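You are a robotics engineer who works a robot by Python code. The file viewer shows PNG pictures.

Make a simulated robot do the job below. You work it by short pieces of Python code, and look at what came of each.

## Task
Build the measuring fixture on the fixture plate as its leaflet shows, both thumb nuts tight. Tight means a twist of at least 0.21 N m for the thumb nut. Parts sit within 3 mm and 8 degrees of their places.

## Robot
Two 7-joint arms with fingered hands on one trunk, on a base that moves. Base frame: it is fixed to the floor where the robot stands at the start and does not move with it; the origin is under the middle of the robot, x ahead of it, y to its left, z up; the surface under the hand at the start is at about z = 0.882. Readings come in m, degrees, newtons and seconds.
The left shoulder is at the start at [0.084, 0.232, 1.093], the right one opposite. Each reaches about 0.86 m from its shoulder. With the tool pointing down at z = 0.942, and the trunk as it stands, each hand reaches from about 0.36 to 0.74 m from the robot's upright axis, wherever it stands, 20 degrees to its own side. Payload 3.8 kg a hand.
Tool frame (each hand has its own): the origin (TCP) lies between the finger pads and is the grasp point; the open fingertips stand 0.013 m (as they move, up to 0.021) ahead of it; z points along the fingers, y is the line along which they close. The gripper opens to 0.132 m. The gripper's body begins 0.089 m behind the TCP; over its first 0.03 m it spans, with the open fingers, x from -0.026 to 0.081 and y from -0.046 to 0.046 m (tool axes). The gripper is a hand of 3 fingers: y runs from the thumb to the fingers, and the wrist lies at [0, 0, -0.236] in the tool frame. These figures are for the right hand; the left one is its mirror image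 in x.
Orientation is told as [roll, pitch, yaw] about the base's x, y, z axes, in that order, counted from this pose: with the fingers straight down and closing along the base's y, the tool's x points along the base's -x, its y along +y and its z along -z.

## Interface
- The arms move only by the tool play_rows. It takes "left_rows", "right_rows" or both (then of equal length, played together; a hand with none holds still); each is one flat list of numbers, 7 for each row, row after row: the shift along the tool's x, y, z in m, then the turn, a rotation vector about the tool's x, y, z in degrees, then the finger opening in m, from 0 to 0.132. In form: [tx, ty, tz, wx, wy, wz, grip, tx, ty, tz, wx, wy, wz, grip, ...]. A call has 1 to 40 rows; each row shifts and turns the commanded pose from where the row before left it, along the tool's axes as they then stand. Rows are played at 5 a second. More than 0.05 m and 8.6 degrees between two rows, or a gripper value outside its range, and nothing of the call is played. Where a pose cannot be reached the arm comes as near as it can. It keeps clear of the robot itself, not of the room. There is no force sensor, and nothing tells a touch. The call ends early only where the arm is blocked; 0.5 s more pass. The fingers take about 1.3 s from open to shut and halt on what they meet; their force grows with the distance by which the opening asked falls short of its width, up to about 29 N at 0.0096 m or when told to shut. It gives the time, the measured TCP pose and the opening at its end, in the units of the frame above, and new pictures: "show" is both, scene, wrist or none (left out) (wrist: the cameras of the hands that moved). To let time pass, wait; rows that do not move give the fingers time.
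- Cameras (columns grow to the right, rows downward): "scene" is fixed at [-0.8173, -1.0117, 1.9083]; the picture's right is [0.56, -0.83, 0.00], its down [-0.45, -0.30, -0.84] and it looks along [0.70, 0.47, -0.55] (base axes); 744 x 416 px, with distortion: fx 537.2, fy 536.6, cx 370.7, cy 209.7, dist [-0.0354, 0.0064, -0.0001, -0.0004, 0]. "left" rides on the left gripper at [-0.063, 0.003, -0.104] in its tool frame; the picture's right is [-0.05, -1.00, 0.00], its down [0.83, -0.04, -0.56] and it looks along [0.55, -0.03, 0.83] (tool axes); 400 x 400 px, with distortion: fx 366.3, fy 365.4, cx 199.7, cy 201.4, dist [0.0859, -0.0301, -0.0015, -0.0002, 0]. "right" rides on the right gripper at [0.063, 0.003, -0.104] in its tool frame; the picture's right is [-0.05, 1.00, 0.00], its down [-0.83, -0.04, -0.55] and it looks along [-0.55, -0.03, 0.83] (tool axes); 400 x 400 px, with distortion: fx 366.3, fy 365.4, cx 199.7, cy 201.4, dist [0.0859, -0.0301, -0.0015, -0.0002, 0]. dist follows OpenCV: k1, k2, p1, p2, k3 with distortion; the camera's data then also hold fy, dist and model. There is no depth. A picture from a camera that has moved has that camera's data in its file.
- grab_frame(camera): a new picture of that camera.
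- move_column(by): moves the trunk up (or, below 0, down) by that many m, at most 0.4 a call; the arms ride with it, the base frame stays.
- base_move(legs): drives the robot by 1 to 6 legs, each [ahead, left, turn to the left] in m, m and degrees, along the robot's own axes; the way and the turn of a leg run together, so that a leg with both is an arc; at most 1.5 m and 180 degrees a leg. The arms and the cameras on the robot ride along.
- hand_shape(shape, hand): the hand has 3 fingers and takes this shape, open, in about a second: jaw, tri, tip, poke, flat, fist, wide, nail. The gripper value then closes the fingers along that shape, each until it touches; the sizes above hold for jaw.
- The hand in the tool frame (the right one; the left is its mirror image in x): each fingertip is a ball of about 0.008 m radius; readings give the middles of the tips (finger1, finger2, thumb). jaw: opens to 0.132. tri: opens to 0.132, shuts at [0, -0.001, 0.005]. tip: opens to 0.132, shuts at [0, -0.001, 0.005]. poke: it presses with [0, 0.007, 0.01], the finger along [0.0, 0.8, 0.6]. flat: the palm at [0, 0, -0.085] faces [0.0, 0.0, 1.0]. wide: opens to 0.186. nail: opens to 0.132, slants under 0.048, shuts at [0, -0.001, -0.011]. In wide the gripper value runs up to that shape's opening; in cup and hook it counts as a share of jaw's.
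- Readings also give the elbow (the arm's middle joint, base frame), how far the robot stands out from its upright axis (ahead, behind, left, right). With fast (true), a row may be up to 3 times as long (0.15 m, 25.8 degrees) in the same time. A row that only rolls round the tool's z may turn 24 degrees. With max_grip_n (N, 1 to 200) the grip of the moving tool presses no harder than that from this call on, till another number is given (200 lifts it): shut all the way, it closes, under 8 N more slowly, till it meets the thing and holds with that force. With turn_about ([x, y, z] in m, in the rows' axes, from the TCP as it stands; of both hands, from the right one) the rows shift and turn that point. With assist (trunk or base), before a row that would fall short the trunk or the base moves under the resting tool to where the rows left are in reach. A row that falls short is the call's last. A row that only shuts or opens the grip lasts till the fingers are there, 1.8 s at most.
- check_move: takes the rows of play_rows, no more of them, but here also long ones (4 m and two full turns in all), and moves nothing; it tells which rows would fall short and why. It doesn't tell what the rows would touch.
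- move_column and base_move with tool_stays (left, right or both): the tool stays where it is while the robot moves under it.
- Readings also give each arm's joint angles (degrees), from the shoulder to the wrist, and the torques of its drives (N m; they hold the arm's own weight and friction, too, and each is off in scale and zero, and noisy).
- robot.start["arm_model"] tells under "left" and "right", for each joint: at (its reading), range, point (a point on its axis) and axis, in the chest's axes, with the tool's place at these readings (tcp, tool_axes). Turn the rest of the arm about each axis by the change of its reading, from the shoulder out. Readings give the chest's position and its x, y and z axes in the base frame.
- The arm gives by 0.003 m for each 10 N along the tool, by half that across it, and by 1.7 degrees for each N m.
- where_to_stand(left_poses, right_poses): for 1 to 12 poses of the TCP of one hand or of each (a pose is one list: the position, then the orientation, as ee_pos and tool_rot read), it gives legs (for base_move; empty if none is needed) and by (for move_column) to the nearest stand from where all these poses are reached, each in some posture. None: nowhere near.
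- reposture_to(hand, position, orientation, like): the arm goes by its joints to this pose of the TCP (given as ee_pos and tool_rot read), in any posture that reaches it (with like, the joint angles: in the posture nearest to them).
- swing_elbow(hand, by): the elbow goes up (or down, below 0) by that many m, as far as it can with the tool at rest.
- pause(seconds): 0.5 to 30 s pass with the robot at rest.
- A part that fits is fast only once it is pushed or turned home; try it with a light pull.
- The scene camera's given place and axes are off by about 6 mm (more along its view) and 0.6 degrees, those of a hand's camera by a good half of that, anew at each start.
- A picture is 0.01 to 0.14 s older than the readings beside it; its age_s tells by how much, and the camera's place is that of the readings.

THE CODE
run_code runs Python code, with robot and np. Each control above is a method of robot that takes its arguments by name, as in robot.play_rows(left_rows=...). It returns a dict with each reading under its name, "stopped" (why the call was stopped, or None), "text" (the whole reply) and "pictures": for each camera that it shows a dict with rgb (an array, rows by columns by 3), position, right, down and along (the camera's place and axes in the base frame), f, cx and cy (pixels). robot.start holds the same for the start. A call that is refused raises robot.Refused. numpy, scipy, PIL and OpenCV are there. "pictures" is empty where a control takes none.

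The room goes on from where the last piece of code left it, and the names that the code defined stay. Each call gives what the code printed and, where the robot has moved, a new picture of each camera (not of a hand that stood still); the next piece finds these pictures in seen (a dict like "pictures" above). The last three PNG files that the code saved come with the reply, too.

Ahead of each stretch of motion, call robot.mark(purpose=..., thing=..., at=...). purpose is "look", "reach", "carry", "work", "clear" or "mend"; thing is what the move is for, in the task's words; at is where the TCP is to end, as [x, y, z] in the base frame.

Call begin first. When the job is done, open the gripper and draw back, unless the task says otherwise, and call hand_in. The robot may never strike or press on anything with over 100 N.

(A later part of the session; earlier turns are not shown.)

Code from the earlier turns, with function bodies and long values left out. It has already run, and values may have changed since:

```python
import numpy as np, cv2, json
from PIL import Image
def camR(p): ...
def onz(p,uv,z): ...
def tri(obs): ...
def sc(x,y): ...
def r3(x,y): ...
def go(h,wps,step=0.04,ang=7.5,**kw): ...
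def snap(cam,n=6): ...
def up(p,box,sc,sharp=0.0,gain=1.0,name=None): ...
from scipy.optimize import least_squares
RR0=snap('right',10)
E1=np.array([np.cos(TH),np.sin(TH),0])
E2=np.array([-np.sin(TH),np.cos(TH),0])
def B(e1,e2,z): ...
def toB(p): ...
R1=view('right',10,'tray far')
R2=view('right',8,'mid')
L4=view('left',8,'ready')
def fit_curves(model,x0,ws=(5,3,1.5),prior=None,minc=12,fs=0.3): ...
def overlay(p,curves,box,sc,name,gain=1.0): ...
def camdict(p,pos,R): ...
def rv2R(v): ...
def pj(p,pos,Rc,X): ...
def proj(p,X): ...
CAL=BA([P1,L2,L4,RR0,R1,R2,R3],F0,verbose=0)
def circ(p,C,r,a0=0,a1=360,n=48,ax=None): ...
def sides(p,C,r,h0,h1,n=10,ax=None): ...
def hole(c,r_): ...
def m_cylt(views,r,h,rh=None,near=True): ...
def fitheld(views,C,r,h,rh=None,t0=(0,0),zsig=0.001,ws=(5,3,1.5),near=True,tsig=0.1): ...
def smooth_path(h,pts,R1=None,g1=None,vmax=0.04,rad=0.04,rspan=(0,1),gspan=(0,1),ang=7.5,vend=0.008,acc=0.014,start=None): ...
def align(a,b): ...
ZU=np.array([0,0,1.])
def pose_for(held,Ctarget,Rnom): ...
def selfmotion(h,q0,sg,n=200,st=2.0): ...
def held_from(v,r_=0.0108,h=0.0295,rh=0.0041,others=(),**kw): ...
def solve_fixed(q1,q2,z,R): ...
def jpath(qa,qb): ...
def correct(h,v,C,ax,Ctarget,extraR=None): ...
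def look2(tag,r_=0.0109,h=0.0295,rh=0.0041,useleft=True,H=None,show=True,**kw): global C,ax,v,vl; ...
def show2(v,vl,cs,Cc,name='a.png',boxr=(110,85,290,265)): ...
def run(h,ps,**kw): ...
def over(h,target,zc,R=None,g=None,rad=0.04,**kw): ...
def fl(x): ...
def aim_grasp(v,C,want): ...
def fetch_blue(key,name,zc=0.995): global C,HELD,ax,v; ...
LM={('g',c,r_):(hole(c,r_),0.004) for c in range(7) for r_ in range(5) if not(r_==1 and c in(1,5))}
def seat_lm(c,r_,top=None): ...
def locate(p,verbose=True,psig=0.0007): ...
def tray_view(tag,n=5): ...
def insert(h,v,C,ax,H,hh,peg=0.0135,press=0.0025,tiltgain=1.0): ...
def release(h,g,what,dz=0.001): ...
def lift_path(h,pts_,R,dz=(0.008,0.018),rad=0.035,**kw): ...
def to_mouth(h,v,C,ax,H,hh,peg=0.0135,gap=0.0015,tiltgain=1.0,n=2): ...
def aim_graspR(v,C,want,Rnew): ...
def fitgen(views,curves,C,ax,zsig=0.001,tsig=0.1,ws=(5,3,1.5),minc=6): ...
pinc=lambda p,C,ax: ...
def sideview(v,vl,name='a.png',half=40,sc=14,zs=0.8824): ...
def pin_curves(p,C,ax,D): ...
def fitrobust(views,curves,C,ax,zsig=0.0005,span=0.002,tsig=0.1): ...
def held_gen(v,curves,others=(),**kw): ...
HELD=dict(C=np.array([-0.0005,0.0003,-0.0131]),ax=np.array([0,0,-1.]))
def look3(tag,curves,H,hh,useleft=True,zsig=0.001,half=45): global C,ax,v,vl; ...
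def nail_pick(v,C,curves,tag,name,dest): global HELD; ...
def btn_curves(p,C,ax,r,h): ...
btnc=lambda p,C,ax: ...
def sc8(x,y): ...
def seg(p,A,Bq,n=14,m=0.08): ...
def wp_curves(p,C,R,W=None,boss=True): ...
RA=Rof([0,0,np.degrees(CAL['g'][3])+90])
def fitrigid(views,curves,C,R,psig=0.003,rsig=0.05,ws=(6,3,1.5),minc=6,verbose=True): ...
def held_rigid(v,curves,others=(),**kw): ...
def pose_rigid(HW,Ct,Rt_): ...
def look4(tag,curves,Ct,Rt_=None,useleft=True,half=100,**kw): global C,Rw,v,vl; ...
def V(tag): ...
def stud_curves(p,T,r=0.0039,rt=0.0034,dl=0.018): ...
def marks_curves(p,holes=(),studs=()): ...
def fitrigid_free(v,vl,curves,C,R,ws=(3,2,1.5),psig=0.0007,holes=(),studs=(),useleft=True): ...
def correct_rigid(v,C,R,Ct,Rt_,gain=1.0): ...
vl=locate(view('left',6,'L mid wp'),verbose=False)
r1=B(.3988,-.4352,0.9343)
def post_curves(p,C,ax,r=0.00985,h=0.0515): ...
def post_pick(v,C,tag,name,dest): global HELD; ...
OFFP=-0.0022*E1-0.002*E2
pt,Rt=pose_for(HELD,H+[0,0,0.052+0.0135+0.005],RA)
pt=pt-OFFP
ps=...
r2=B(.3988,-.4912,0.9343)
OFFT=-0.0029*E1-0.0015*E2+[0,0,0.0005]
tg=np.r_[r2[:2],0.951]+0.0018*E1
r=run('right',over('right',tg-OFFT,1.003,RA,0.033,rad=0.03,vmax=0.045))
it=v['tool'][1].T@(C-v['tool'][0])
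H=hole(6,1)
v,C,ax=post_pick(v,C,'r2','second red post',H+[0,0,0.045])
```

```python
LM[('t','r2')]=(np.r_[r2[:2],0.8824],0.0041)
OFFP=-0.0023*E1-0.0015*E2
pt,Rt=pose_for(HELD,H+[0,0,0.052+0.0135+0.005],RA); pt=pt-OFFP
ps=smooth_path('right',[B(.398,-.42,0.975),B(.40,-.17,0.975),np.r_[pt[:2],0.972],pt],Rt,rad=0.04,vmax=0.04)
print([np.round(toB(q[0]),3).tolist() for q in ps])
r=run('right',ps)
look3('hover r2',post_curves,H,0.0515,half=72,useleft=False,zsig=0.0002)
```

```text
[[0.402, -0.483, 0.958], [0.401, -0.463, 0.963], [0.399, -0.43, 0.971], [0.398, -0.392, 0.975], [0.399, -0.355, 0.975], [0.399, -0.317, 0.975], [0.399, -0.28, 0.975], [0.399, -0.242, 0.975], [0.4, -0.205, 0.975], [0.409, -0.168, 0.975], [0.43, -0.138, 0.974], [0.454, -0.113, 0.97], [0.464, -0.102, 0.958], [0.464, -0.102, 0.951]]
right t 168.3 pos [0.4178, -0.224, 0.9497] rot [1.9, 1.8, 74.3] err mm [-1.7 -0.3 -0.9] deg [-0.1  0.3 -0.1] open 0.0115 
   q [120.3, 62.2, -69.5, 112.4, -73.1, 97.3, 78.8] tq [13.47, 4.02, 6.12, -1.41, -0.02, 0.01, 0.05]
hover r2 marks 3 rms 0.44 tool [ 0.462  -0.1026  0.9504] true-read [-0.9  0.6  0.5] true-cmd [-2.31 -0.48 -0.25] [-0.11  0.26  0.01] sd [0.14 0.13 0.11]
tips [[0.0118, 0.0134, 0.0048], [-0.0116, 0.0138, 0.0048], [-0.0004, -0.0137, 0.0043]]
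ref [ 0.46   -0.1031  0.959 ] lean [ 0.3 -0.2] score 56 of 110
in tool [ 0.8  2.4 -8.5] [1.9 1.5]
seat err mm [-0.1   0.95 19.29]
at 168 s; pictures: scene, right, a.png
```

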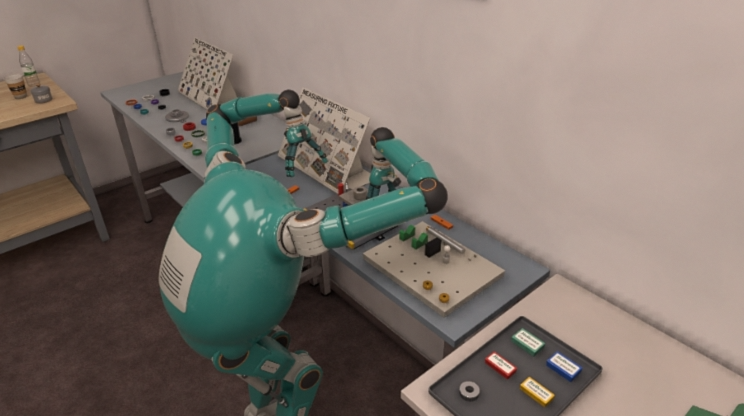

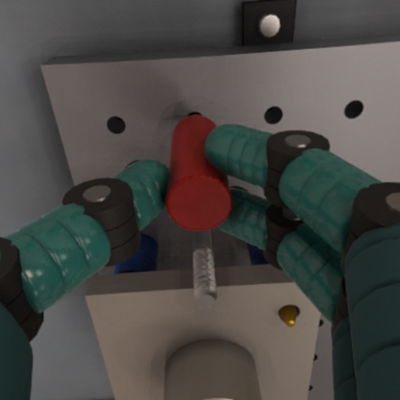

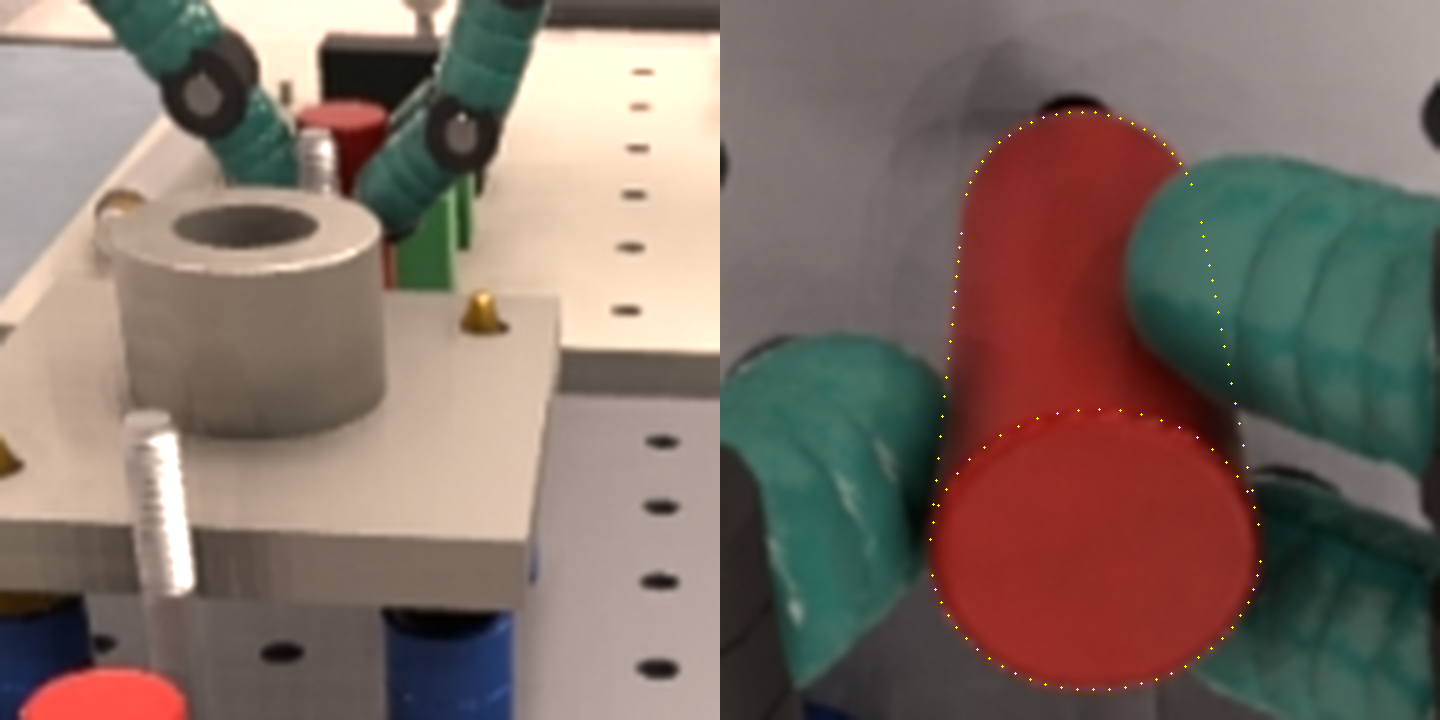

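```python
def post_curves2(p,C,ax):
    if p['cam']=='left': return [(p,circ(p,C,0.00985,-80,80,24,ax))]
    return post_curves(p,C,ax)
C,ax,cs=held_gen(v,post_curves2,others=[vl],zsig=0.001); e=C-ax*0.0655-H; print('tip',toB(e)*1000)
assert np.linalg.norm(e[:2])<0.003
robot.mark(purpose='work',thing='press the second red post home',at=fl(H+[0,0,0.046]))
r=insert('right',v,C,ax,H,0.052,peg=0.0135,press=0.0025,tiltgain=0.7)
look3('seat r2',post_curves2,H,0.0515,half=72)
```

```text
ref [ 0.4599 -0.1031  0.9591] lean [ 0.3 -0.2] score 77 of 134
in tool [ 0.8  2.4 -8.6] [1.9 1.5]
tip [-0.1904  0.9497  5.3951]
right t 169.8 pos [0.4178, -0.2255, 0.9313] rot [1.2, 1.9, 74.3] err mm [-1.4 -1.   2.1] deg [-0.2 -0.1 -0. ] open 0.0117 
   q [118.3, 62.3, -70.3, 113.9, -75.6, 95.7, 79.3] tq [11.82, 4.06, 5.32, -0.82, 0.01, 0.21, 0.07]
seat r2 marks 2 rms 0.07 tool [ 0.4622 -0.1041  0.9312] true-read [-0.6  0.2 -0.8] true-cmd [-2.1  -1.14  1.95] [-0.2  -0.05  0.01] sd [0.13 0.1  0.11]
tips [[0.0123, 0.0124, 0.0041], [-0.0116, 0.0138, 0.0048], [-0.0004, -0.0137, 0.0043]]
ref [ 0.46   -0.1045  0.9404] lean [-0.1 -0.2] score 76 of 134
in tool [ 0.7  2.4 -9.2] [2.2 1.4]
seat err mm [ 0.33 -0.34  0.76]
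at 170 s; pictures: scene, right, a.png
```

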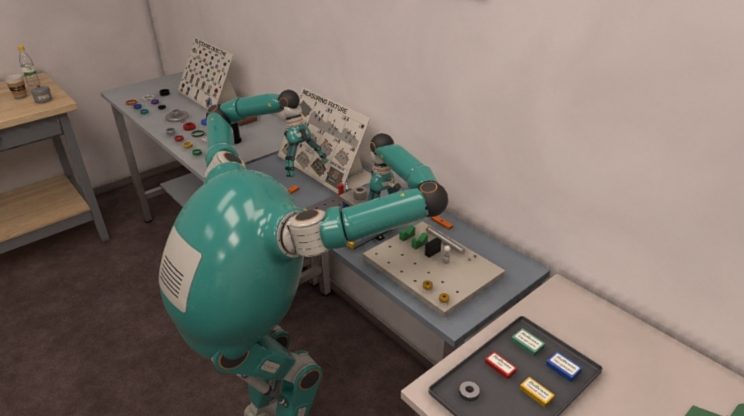

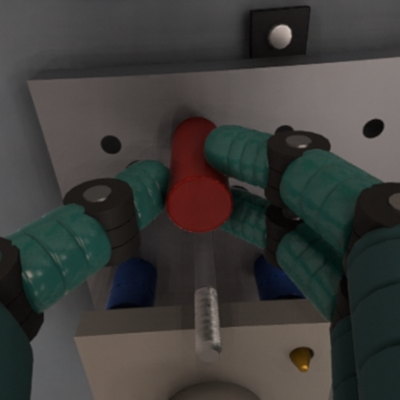

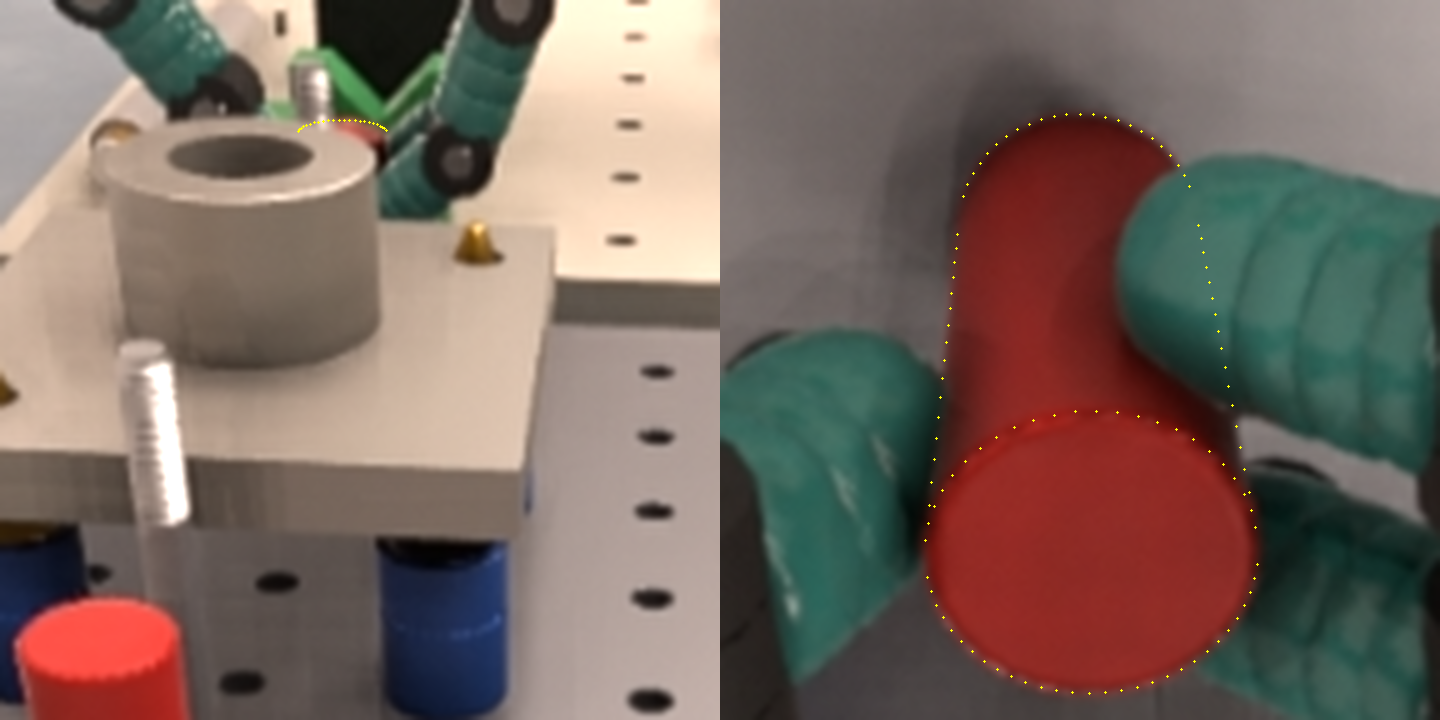

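```python
r=release('right',0.033,'second red post'); LM.pop(('g',6,1))
p=V('L nail g1'); pr_=V('nail g1'); tp,tR=pr_['tool']
cs=[proj(p['cal'],np.array([tp+tR@np.array([0,y,z]) for z in np.arange(0,-0.1,-0.005)])) for y in(-0.05,-0.06,-0.07,0.05,0.06,0.07)]
a=overlay(p['cal'],cs,(80,300,220,400),9,None,1.2)[::-1,::-1]; Image.fromarray(a).save('a.png')
# scene camera refit on known points
SC3=snap('scene',10)
up(SC3,(280,230,480,416),6,0.5,1.8,name='b.png')
up(V('after base'),(0,100,140,400),4,0.3,1.6,name='c.png')
```

```text
right t 170.8 pos [0.4178, -0.226, 0.9297] rot [1.4, 2.0, 74.3] err mm [-1.4 -1.5 -0.5] deg [-0.3  0.1 -0. ] open 0.0297 
   q [118.3, 62.2, -70.4, 113.9, -75.7, 95.7, 79.3] tq [13.19, 3.06, 6.22, -1.26, 0.06, 0.11, -0.02]
at 171 s; pictures: scene, right, a.png, b.png, c.png
```

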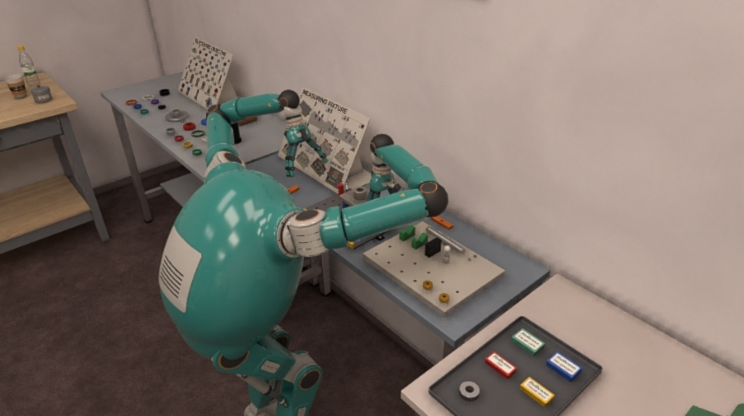

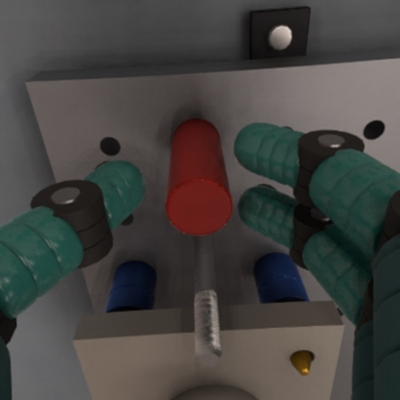

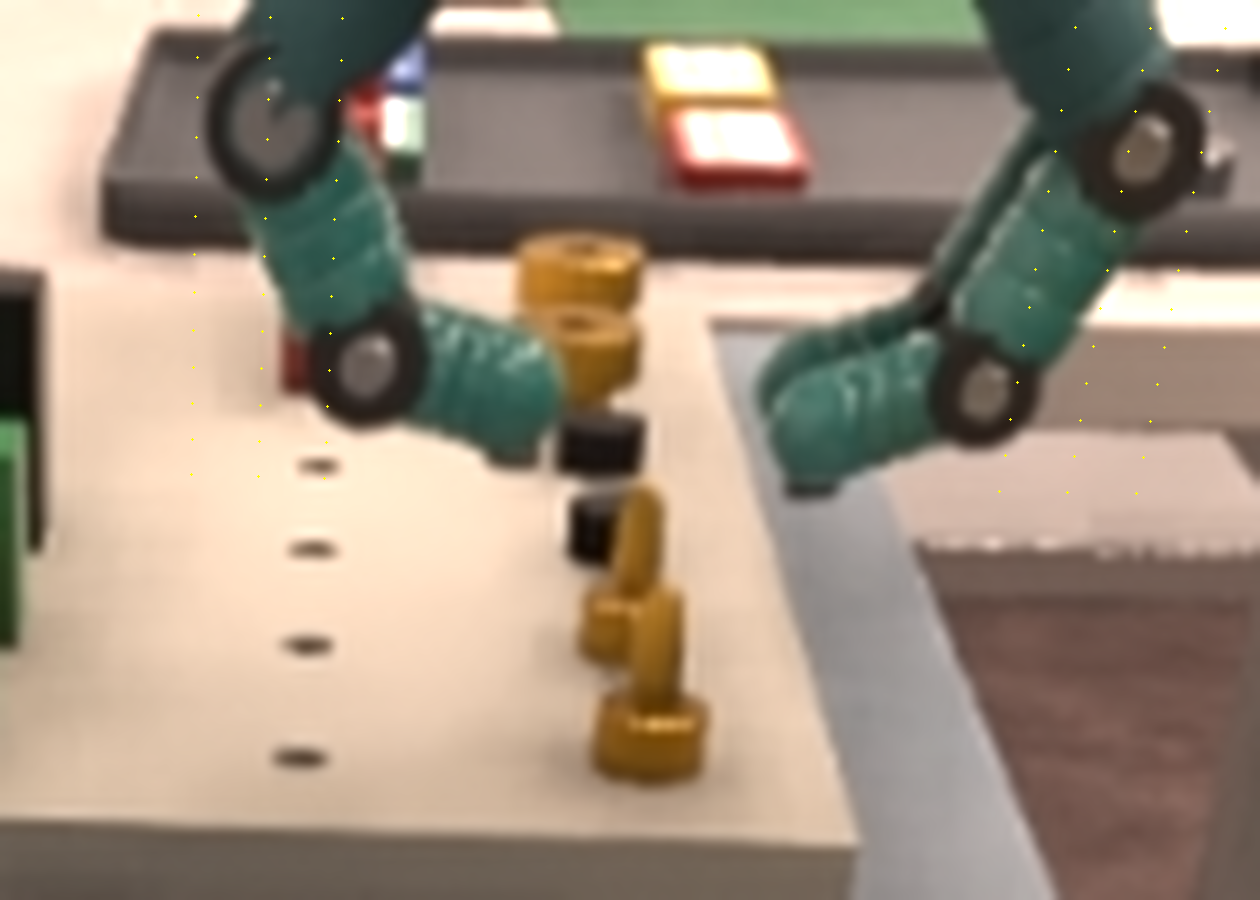

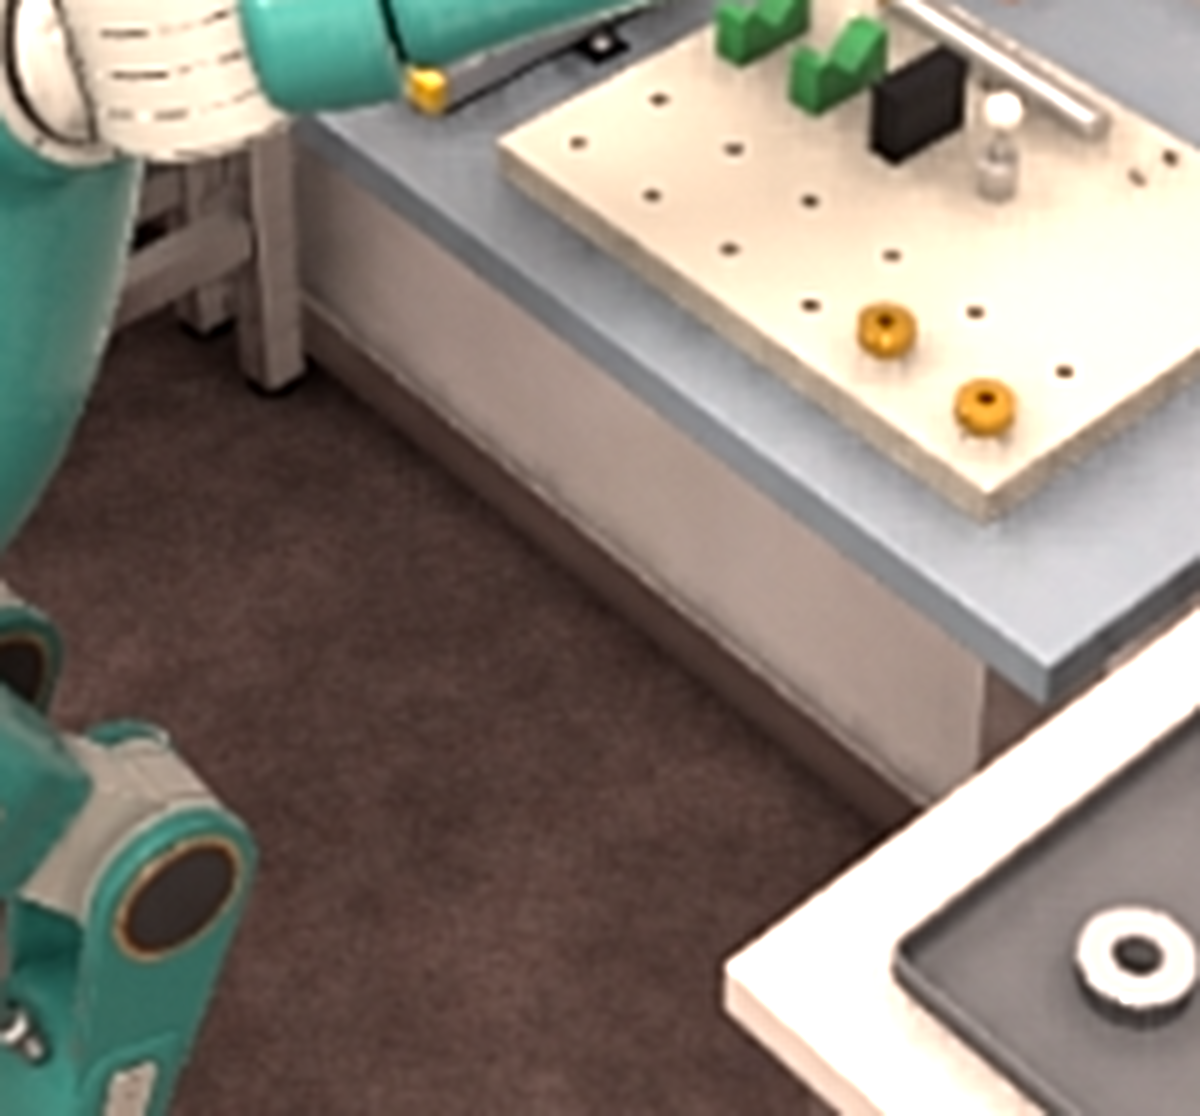

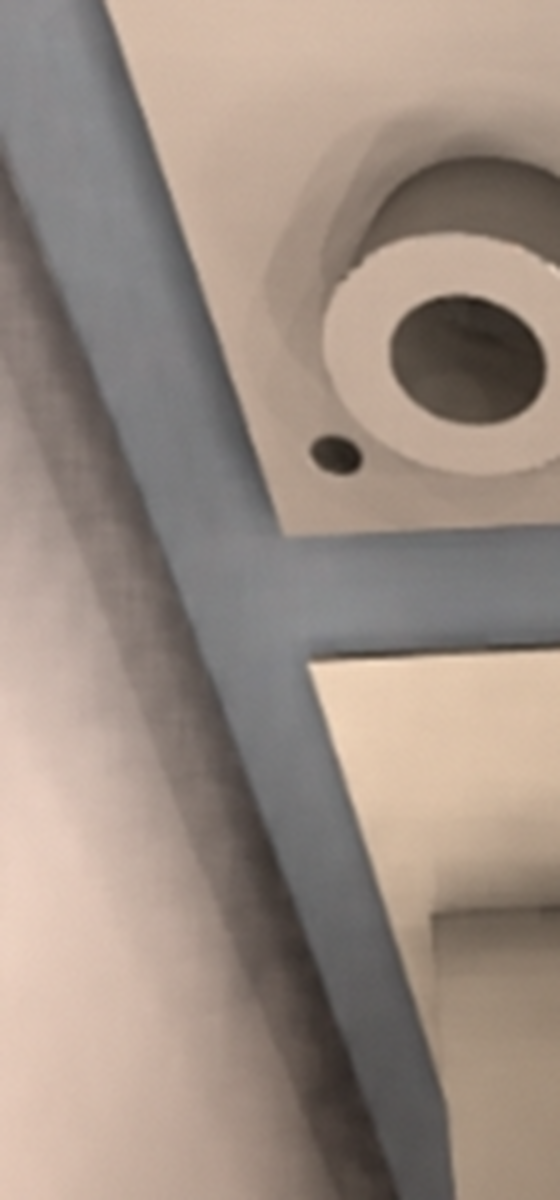

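```python
p=V('after base')['cal']
print([toB(onz(p,((x+.5)/4-.5,100+(y+.5)/4-.5),0.8595)) for x,y in[(2,140),(200,640),(395,1185)]])
def s6(x,y): return (280+(x+.5)/6-.5,230+(y+.5)/6-.5)
pairs=[(LM[('t','b1')][0],s6(659,99)),(LM[('t','g1')][0],s6(578,143)),(LM[('t','b2')][0],s6(735,149)),(LM[('t','k2')][0],s6(810,305)),(LM[('t','r2')][0],s6(1064,371)),(LM[('t','r1')][0],s6(975,312)),(LM[('t','b4')][0],s6(891,256)),(B(.637,-.211,.8695),sc8(895,205)),(B(.4868,.1568,.867),(265+(660+.5)/9-.5,150+(392+.5)/9-.5)),(hole(0,4),(265+(463+.5)/9-.5,150+(523+.5)/9-.5)),(hole(0,0),(265+(757+.5)/9-.5,150+(390+.5)/9-.5)),(hole(6,0),sc8(477,190)),(hole(6,4),sc8(210,325))]
X=np.array([a for a,b in pairs]);U=np.array([b for a,b in pairs]); Rs=camR(SC3)
o=least_squares(lambda d:np.r_[((pj(SC3,SC3['position']+d[:3],rv2R(d[3:])@Rs,X)-U)/0.2).ravel(),d[:3]/0.006,d[3:]/0.01],np.zeros(6),loss='soft_l1'); print(o.x,np.abs(o.fun[:-6]).mean())
SCAL=(SC3['position']+o.x[:3],rv2R(o.x[3:])@Rs); sc_=camdict(SC3,*SCAL)
print('wall foot',[toB(onz(sc_,s6(*u),0)) for u in[(400,430),(600,610),(850,825)]])
print('bench corner',toB(onz(sc_,sc(1198,803),0.8595)),toB(onz(sc_,s6(1045,668),0.8595)))
print('left strap',[toB(onz(sc_,(265+(x+.5)/9-.5,150+(y+.5)/9-.5),0.8695)) for x,y in[(216,367),(125,402),(160,420),(310,336),(275,317)]])
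pw=V('hover wp')['cal']; print([toB(onz(pw,u,0.8695)) for u in[(310,377.5),(266,376),(353,364)]])
```

```text
[array([0.7021, 0.039 , 0.8595]), array([0.7017, 0.152 , 0.8595]), array([0.7027, 0.3621, 0.8595])]
[ 0.009   0.0021 -0.0001  0.005   0.016  -0.0056] 0.8107126340511428
wall foot [array([0.7008, 0.4366, 0.    ]), array([0.691, 0.169, 0.   ]), array([ 0.6867, -0.1153,  0.    ])]
bench corner [ 0.6952 -0.5976  0.8595] [ 0.2724 -0.5952  0.8595]
left strap [array([0.3599, 0.2984, 0.8695]), array([0.3171, 0.3005, 0.8695]), array([0.3202, 0.2792, 0.8695]), array([0.4027, 0.2928, 0.8695]), array([0.4006, 0.3154, 0.8695])]
[array([0.3611, 0.2972, 0.8695]), array([0.4045, 0.2912, 0.8695]), array([0.3224, 0.2779, 0.8695])]
at 171 s; pictures: none, as the robot has not moved
```

```python
SW=dict(hl=0.042,hw=0.011,t=0.010,rh=0.0045)
def strap_curves(p,C,R,W=None):
    """C centre of top face; R columns: across, along, up"""
    W=W or SW; P=lambda a,b,c=0:C+R@np.array([a,b,c]); loc=R.T@(p['position']-C); out=[]
    hw,hl,t=W['hw'],W['hl'],W['t']
    for sg in(1,-1):
        out.append(seg(p,P(sg*hw,-hl),P(sg*hw,hl),28,0.04)); out.append(seg(p,P(-hw,sg*hl),P(hw,sg*hl),8,0.15))
        if sg*loc[0]>hw+0.02: out.append(seg(p,P(sg*hw,-hl,-t),P(sg*hw,hl,-t),20,0.06))
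        if sg*loc[1]>hl+0.02: out.append(seg(p,P(-hw,sg*hl,-t),P(hw,sg*hl,-t),8,0.15))
    out.append(circ(p,C,W['rh'],0,360,20,R[:,2]))
    return [(p,u) for u in out]
vs=[RR0['cal'],R1['cal'],R2['cal'],L4['cal']]; keys=['hl','hw','t','rh']
def m(x): return sum([strap_curves(p,x[:3],rv2R([0,0,x[3]]),dict(zip(keys,x[4:]))) for p in vs],[])
x,e,n=fit_curves(m,np.r_[B(.637,-.211,.8695),CAL['g'][3],[SW[k] for k in keys]],ws=(4,2,1.5),minc=8)
print(toB(x[:3]),np.degrees(x[3]-CAL['g'][3]),x[4:]*1000,e,n); SR0=(x[:3].copy(),rv2R([0,0,x[3]])); SW.update(zip(keys,x[4:]))
print('tray corner',toB(tri([(RR0['cal'],r3(843,712)),(R2['cal'],r3(340,893)),(L4['cal'],r3(945,941))])[0]))
def shaft_curves(p,A,ax,r=0.0098,L=0.148):
    return [(p,u) for u in sides(p,A,r,0.008,L-0.008,30,ax)]
def m2(x):
    ax=rv2R([0,0,x[2]])@E2; return sum([shaft_curves(p,B(x[0],-.385,x[1]),ax,x[3]) for p in vs[:3]],[])
x,e,n=fit_curves(m2,[0.535,0.8925,0,0.01],ws=(6,3,1.5),minc=8); print('shaft',x,e,n)
cs=m2(x); overlay(RR0['cal'],[c[1] for c in cs if c[0] is RR0['cal']],(80,150,290,290),6,'a.png')
```

```text
[ 0.6368 -0.211   0.87  ] -0.3075335928224135 [41.9369 11.2461  9.1606  4.2094] 0.20319051399454996 474
tray corner [ 0.5734 -0.1812  0.8819]
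shaft [ 0.5335  0.8902 -0.0399  0.0057] 0.17888210492646878 137
at 171 s; pictures: a.png
```

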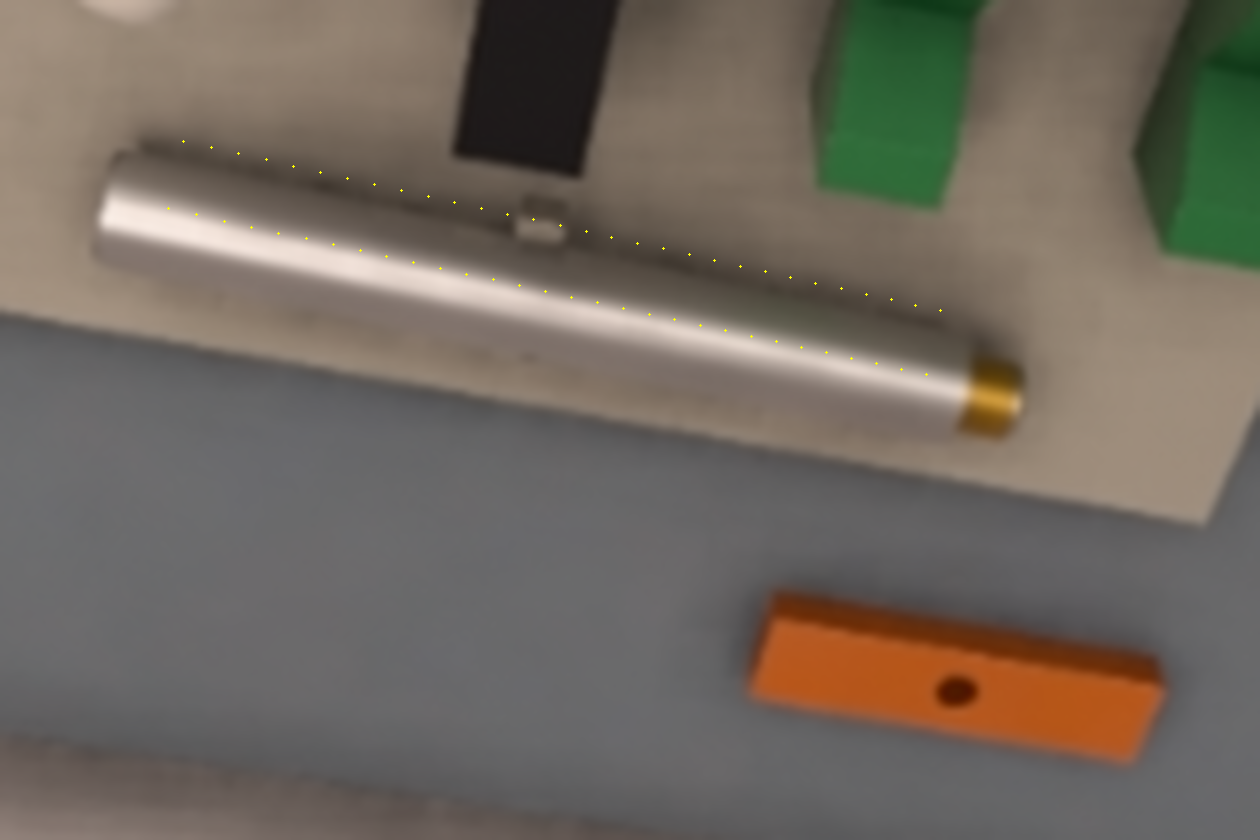

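```python
import inspect
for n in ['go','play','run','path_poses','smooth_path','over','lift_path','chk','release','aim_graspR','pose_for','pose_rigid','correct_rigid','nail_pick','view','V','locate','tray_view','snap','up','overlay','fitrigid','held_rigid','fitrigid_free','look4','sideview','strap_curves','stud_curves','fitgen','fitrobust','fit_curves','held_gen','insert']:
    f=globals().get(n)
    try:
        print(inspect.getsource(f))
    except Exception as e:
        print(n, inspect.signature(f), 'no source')
```

```text
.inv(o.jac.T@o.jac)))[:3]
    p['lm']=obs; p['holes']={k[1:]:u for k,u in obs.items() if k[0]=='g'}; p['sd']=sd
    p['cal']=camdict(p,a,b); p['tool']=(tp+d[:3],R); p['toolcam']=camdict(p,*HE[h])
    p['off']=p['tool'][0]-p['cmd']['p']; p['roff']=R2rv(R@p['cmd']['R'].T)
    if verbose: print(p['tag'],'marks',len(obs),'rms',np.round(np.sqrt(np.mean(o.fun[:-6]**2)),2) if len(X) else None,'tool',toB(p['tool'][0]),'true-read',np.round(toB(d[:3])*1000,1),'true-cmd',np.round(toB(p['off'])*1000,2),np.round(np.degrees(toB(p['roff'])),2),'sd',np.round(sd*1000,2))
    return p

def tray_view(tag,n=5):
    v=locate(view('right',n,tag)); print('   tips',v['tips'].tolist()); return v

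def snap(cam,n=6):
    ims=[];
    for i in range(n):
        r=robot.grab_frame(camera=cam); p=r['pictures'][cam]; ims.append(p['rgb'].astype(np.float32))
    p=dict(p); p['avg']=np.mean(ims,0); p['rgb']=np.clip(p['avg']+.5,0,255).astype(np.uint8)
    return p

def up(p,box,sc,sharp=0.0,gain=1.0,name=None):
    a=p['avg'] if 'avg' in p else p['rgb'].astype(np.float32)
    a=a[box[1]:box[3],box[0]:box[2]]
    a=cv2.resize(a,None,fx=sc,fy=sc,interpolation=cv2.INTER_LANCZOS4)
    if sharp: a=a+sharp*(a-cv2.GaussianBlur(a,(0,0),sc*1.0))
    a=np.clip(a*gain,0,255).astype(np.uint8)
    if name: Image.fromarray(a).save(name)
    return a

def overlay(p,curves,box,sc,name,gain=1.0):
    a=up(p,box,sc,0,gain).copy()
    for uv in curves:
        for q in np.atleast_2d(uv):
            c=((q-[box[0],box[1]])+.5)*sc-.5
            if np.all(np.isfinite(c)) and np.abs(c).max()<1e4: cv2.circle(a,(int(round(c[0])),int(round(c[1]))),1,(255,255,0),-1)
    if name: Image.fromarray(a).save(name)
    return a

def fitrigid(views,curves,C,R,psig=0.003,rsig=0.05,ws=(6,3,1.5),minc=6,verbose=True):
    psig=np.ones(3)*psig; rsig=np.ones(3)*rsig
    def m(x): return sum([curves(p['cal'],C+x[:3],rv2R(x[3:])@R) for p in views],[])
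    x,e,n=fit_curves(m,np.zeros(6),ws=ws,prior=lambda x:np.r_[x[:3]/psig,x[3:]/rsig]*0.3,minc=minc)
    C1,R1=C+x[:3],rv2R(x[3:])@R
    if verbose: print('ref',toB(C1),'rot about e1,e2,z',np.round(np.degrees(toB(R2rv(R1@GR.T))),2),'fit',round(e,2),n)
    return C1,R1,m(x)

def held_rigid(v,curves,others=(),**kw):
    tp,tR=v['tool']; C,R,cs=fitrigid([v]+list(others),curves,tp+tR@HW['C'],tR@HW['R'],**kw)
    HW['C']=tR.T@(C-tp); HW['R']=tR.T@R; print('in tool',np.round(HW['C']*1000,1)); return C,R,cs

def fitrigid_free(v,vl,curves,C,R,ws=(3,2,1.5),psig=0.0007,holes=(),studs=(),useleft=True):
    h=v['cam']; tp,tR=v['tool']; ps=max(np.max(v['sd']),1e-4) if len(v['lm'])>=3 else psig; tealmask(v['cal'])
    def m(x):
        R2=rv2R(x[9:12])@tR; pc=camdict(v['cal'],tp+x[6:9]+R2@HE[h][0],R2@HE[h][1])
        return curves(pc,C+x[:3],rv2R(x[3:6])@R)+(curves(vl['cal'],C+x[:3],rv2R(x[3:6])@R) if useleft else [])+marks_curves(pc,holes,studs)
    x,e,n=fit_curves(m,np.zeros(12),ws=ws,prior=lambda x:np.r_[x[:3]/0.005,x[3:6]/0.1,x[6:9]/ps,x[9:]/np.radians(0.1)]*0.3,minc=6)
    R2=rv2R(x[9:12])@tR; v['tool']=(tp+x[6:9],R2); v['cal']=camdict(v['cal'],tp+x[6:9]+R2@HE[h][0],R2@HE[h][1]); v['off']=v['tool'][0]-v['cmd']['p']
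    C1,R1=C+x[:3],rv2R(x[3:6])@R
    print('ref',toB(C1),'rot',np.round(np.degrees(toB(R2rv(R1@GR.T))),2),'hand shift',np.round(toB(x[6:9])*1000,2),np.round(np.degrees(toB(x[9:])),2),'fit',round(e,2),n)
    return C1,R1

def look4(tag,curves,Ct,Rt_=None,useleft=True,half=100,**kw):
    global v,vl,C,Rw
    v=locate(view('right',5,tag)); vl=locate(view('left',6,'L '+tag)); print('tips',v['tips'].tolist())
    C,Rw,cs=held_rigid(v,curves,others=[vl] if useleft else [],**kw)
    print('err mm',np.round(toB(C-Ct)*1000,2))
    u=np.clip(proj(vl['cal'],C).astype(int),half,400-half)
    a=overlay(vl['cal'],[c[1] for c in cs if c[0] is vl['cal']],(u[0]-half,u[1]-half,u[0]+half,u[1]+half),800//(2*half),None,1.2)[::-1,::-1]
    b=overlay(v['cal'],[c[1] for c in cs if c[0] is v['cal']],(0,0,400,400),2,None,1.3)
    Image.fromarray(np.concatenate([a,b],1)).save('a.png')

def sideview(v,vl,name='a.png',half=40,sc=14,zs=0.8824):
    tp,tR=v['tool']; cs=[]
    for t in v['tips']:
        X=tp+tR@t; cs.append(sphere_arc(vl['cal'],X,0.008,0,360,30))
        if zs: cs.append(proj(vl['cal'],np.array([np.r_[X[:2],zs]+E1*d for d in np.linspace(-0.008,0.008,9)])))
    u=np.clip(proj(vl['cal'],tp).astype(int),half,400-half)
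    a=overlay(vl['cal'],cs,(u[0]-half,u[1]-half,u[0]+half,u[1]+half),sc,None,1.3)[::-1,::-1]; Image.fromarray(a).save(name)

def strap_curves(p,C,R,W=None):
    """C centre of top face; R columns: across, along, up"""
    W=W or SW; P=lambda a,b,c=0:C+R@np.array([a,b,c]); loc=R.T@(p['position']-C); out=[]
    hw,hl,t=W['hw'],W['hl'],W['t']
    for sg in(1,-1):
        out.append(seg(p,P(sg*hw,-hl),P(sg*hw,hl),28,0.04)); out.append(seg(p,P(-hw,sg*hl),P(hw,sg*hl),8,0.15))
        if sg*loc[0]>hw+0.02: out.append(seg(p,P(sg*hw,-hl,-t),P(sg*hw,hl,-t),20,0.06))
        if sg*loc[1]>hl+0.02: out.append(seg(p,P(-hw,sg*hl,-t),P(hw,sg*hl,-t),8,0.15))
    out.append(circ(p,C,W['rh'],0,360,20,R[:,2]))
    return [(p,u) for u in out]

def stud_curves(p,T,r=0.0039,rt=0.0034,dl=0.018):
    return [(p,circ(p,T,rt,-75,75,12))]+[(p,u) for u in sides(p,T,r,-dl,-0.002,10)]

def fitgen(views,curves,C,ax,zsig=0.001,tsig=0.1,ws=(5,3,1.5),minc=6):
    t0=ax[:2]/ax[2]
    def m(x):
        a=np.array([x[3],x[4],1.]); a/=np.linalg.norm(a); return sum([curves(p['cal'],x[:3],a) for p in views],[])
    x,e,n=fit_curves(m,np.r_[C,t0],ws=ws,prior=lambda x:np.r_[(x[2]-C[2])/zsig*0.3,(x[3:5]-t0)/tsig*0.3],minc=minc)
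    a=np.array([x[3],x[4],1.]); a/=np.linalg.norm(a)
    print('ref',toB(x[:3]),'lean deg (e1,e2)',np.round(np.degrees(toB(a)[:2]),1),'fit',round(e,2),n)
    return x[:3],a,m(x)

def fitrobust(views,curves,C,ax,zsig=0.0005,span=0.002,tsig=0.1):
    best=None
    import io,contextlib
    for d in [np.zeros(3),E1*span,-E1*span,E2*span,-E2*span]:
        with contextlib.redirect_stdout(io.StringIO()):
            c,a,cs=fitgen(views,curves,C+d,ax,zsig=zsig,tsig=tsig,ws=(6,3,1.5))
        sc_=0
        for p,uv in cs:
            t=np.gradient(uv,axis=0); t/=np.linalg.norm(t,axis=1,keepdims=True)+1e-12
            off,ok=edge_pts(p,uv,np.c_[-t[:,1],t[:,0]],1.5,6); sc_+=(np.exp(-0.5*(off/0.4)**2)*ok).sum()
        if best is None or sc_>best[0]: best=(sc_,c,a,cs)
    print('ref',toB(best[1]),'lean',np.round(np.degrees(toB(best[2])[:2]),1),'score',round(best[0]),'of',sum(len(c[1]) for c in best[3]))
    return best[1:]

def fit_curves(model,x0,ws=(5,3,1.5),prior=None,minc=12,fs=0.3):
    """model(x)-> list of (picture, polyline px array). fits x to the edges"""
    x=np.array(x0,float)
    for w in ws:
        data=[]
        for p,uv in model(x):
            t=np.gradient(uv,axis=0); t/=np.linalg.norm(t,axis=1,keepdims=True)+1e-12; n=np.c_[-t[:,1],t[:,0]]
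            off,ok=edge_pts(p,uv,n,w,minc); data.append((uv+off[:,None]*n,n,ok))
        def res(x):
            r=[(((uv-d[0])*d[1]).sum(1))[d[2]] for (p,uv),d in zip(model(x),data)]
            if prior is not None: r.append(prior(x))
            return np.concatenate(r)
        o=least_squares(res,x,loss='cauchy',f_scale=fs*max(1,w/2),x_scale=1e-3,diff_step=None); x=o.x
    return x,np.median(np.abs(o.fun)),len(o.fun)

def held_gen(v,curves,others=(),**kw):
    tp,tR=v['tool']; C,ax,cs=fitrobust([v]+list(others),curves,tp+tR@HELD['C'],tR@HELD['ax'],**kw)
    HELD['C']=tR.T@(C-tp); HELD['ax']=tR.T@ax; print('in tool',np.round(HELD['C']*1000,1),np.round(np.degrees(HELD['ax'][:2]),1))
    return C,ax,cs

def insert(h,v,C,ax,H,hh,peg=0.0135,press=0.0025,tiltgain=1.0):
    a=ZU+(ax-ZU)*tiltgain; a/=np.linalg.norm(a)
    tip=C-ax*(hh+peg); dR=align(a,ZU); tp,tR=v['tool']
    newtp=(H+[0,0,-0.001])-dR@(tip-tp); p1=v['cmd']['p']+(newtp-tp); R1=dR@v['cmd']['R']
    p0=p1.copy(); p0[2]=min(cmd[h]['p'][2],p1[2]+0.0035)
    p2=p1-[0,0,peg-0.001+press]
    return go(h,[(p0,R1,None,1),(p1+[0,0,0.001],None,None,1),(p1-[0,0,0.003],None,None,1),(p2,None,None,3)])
at 171 s; pictures: none, as the robot has not moved
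```

```python
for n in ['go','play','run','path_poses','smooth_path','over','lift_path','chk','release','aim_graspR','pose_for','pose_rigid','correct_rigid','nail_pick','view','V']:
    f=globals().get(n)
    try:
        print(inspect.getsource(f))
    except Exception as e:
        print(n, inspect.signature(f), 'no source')
print(SW, toB(SR0) if np.ndim(SR0)==1 else SR0)
```

```text
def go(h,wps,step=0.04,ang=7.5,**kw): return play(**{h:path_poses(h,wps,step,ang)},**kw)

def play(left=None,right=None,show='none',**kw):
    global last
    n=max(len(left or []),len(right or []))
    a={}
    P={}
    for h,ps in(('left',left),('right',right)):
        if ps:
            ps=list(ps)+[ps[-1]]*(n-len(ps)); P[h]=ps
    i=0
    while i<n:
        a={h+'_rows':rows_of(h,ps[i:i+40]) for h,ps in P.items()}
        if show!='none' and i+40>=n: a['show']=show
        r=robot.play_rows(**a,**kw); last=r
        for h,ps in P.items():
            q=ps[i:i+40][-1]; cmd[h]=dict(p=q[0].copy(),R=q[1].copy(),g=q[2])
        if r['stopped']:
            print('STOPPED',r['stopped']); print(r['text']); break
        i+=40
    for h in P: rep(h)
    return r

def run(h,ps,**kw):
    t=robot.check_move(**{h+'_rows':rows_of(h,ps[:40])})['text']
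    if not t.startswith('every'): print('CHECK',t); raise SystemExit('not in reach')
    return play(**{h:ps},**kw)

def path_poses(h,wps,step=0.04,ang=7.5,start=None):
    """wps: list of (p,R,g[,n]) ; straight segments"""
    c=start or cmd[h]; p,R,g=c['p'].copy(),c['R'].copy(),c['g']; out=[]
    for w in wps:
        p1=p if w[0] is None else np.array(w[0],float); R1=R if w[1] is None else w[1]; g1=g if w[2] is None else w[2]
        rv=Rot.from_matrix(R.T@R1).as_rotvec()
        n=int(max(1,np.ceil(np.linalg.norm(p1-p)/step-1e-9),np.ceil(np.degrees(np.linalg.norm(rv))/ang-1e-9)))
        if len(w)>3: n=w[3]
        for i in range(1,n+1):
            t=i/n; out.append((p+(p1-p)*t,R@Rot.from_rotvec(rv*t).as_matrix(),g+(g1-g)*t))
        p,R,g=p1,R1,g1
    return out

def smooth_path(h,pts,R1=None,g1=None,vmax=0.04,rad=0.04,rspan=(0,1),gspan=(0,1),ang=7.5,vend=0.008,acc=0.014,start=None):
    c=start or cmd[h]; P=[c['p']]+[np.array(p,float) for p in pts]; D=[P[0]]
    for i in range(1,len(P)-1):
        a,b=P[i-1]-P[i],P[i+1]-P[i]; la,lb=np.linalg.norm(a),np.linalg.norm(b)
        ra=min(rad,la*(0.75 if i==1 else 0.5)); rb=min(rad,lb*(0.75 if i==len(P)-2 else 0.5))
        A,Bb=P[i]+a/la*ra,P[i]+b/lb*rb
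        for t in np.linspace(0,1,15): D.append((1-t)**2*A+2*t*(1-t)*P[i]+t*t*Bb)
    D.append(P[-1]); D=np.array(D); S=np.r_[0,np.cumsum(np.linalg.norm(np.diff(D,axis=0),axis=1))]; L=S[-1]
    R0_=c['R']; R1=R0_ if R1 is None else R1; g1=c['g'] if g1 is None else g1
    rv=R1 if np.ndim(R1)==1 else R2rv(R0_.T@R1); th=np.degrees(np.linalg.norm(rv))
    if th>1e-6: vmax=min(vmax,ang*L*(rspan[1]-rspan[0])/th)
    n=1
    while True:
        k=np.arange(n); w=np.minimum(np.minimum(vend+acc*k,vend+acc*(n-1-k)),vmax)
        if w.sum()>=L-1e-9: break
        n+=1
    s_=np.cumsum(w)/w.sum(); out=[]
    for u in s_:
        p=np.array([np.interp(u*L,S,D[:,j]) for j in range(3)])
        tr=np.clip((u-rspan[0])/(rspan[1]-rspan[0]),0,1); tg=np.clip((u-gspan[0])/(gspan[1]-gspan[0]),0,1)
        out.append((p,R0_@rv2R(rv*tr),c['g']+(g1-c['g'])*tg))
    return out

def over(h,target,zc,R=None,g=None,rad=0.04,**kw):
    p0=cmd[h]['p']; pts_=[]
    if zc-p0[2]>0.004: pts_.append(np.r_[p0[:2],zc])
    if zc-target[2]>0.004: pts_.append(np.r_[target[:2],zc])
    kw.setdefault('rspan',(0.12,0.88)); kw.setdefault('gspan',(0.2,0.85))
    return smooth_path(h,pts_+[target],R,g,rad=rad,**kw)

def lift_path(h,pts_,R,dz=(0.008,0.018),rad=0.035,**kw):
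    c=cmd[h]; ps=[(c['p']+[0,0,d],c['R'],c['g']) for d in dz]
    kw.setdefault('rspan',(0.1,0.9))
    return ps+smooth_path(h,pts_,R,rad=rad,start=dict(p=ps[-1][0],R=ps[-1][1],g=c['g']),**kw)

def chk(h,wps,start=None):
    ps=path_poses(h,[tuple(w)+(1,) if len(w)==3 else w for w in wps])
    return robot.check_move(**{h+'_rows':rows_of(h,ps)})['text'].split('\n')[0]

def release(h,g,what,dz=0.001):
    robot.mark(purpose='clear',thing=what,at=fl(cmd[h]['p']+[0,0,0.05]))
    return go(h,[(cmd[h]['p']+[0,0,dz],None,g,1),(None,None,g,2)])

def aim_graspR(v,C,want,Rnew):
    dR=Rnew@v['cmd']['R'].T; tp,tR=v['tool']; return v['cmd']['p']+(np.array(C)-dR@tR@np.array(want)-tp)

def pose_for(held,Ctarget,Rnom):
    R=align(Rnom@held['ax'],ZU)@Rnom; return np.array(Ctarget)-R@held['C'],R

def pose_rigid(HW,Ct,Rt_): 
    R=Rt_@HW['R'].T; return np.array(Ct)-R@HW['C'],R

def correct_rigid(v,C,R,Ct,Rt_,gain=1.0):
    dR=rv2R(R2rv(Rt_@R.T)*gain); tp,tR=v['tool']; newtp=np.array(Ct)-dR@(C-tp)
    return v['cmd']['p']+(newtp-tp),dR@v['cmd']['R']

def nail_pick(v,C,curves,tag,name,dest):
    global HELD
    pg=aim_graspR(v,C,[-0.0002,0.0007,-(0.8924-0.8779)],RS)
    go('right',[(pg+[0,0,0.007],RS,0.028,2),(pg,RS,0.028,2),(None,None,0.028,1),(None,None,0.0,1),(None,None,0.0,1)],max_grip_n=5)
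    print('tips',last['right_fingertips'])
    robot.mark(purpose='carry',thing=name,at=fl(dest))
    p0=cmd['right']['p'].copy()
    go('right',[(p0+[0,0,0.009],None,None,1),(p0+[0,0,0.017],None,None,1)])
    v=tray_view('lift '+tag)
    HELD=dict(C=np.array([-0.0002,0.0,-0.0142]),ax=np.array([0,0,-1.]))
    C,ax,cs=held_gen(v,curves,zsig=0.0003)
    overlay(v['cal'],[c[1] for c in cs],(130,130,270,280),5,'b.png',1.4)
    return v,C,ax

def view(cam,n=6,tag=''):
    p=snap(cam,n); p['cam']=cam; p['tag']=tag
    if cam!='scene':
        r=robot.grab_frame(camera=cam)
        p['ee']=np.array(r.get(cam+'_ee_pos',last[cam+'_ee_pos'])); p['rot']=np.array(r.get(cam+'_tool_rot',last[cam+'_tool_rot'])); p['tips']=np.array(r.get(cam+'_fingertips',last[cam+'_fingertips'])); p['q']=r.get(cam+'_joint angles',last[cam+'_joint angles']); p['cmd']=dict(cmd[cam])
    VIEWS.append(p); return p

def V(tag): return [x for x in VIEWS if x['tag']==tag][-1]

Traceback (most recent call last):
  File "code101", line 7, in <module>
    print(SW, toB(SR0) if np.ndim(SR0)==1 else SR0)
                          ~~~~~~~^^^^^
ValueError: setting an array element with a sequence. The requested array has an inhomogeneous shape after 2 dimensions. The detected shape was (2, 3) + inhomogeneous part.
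at 171 s; pictures: none, as the robot has not moved
```

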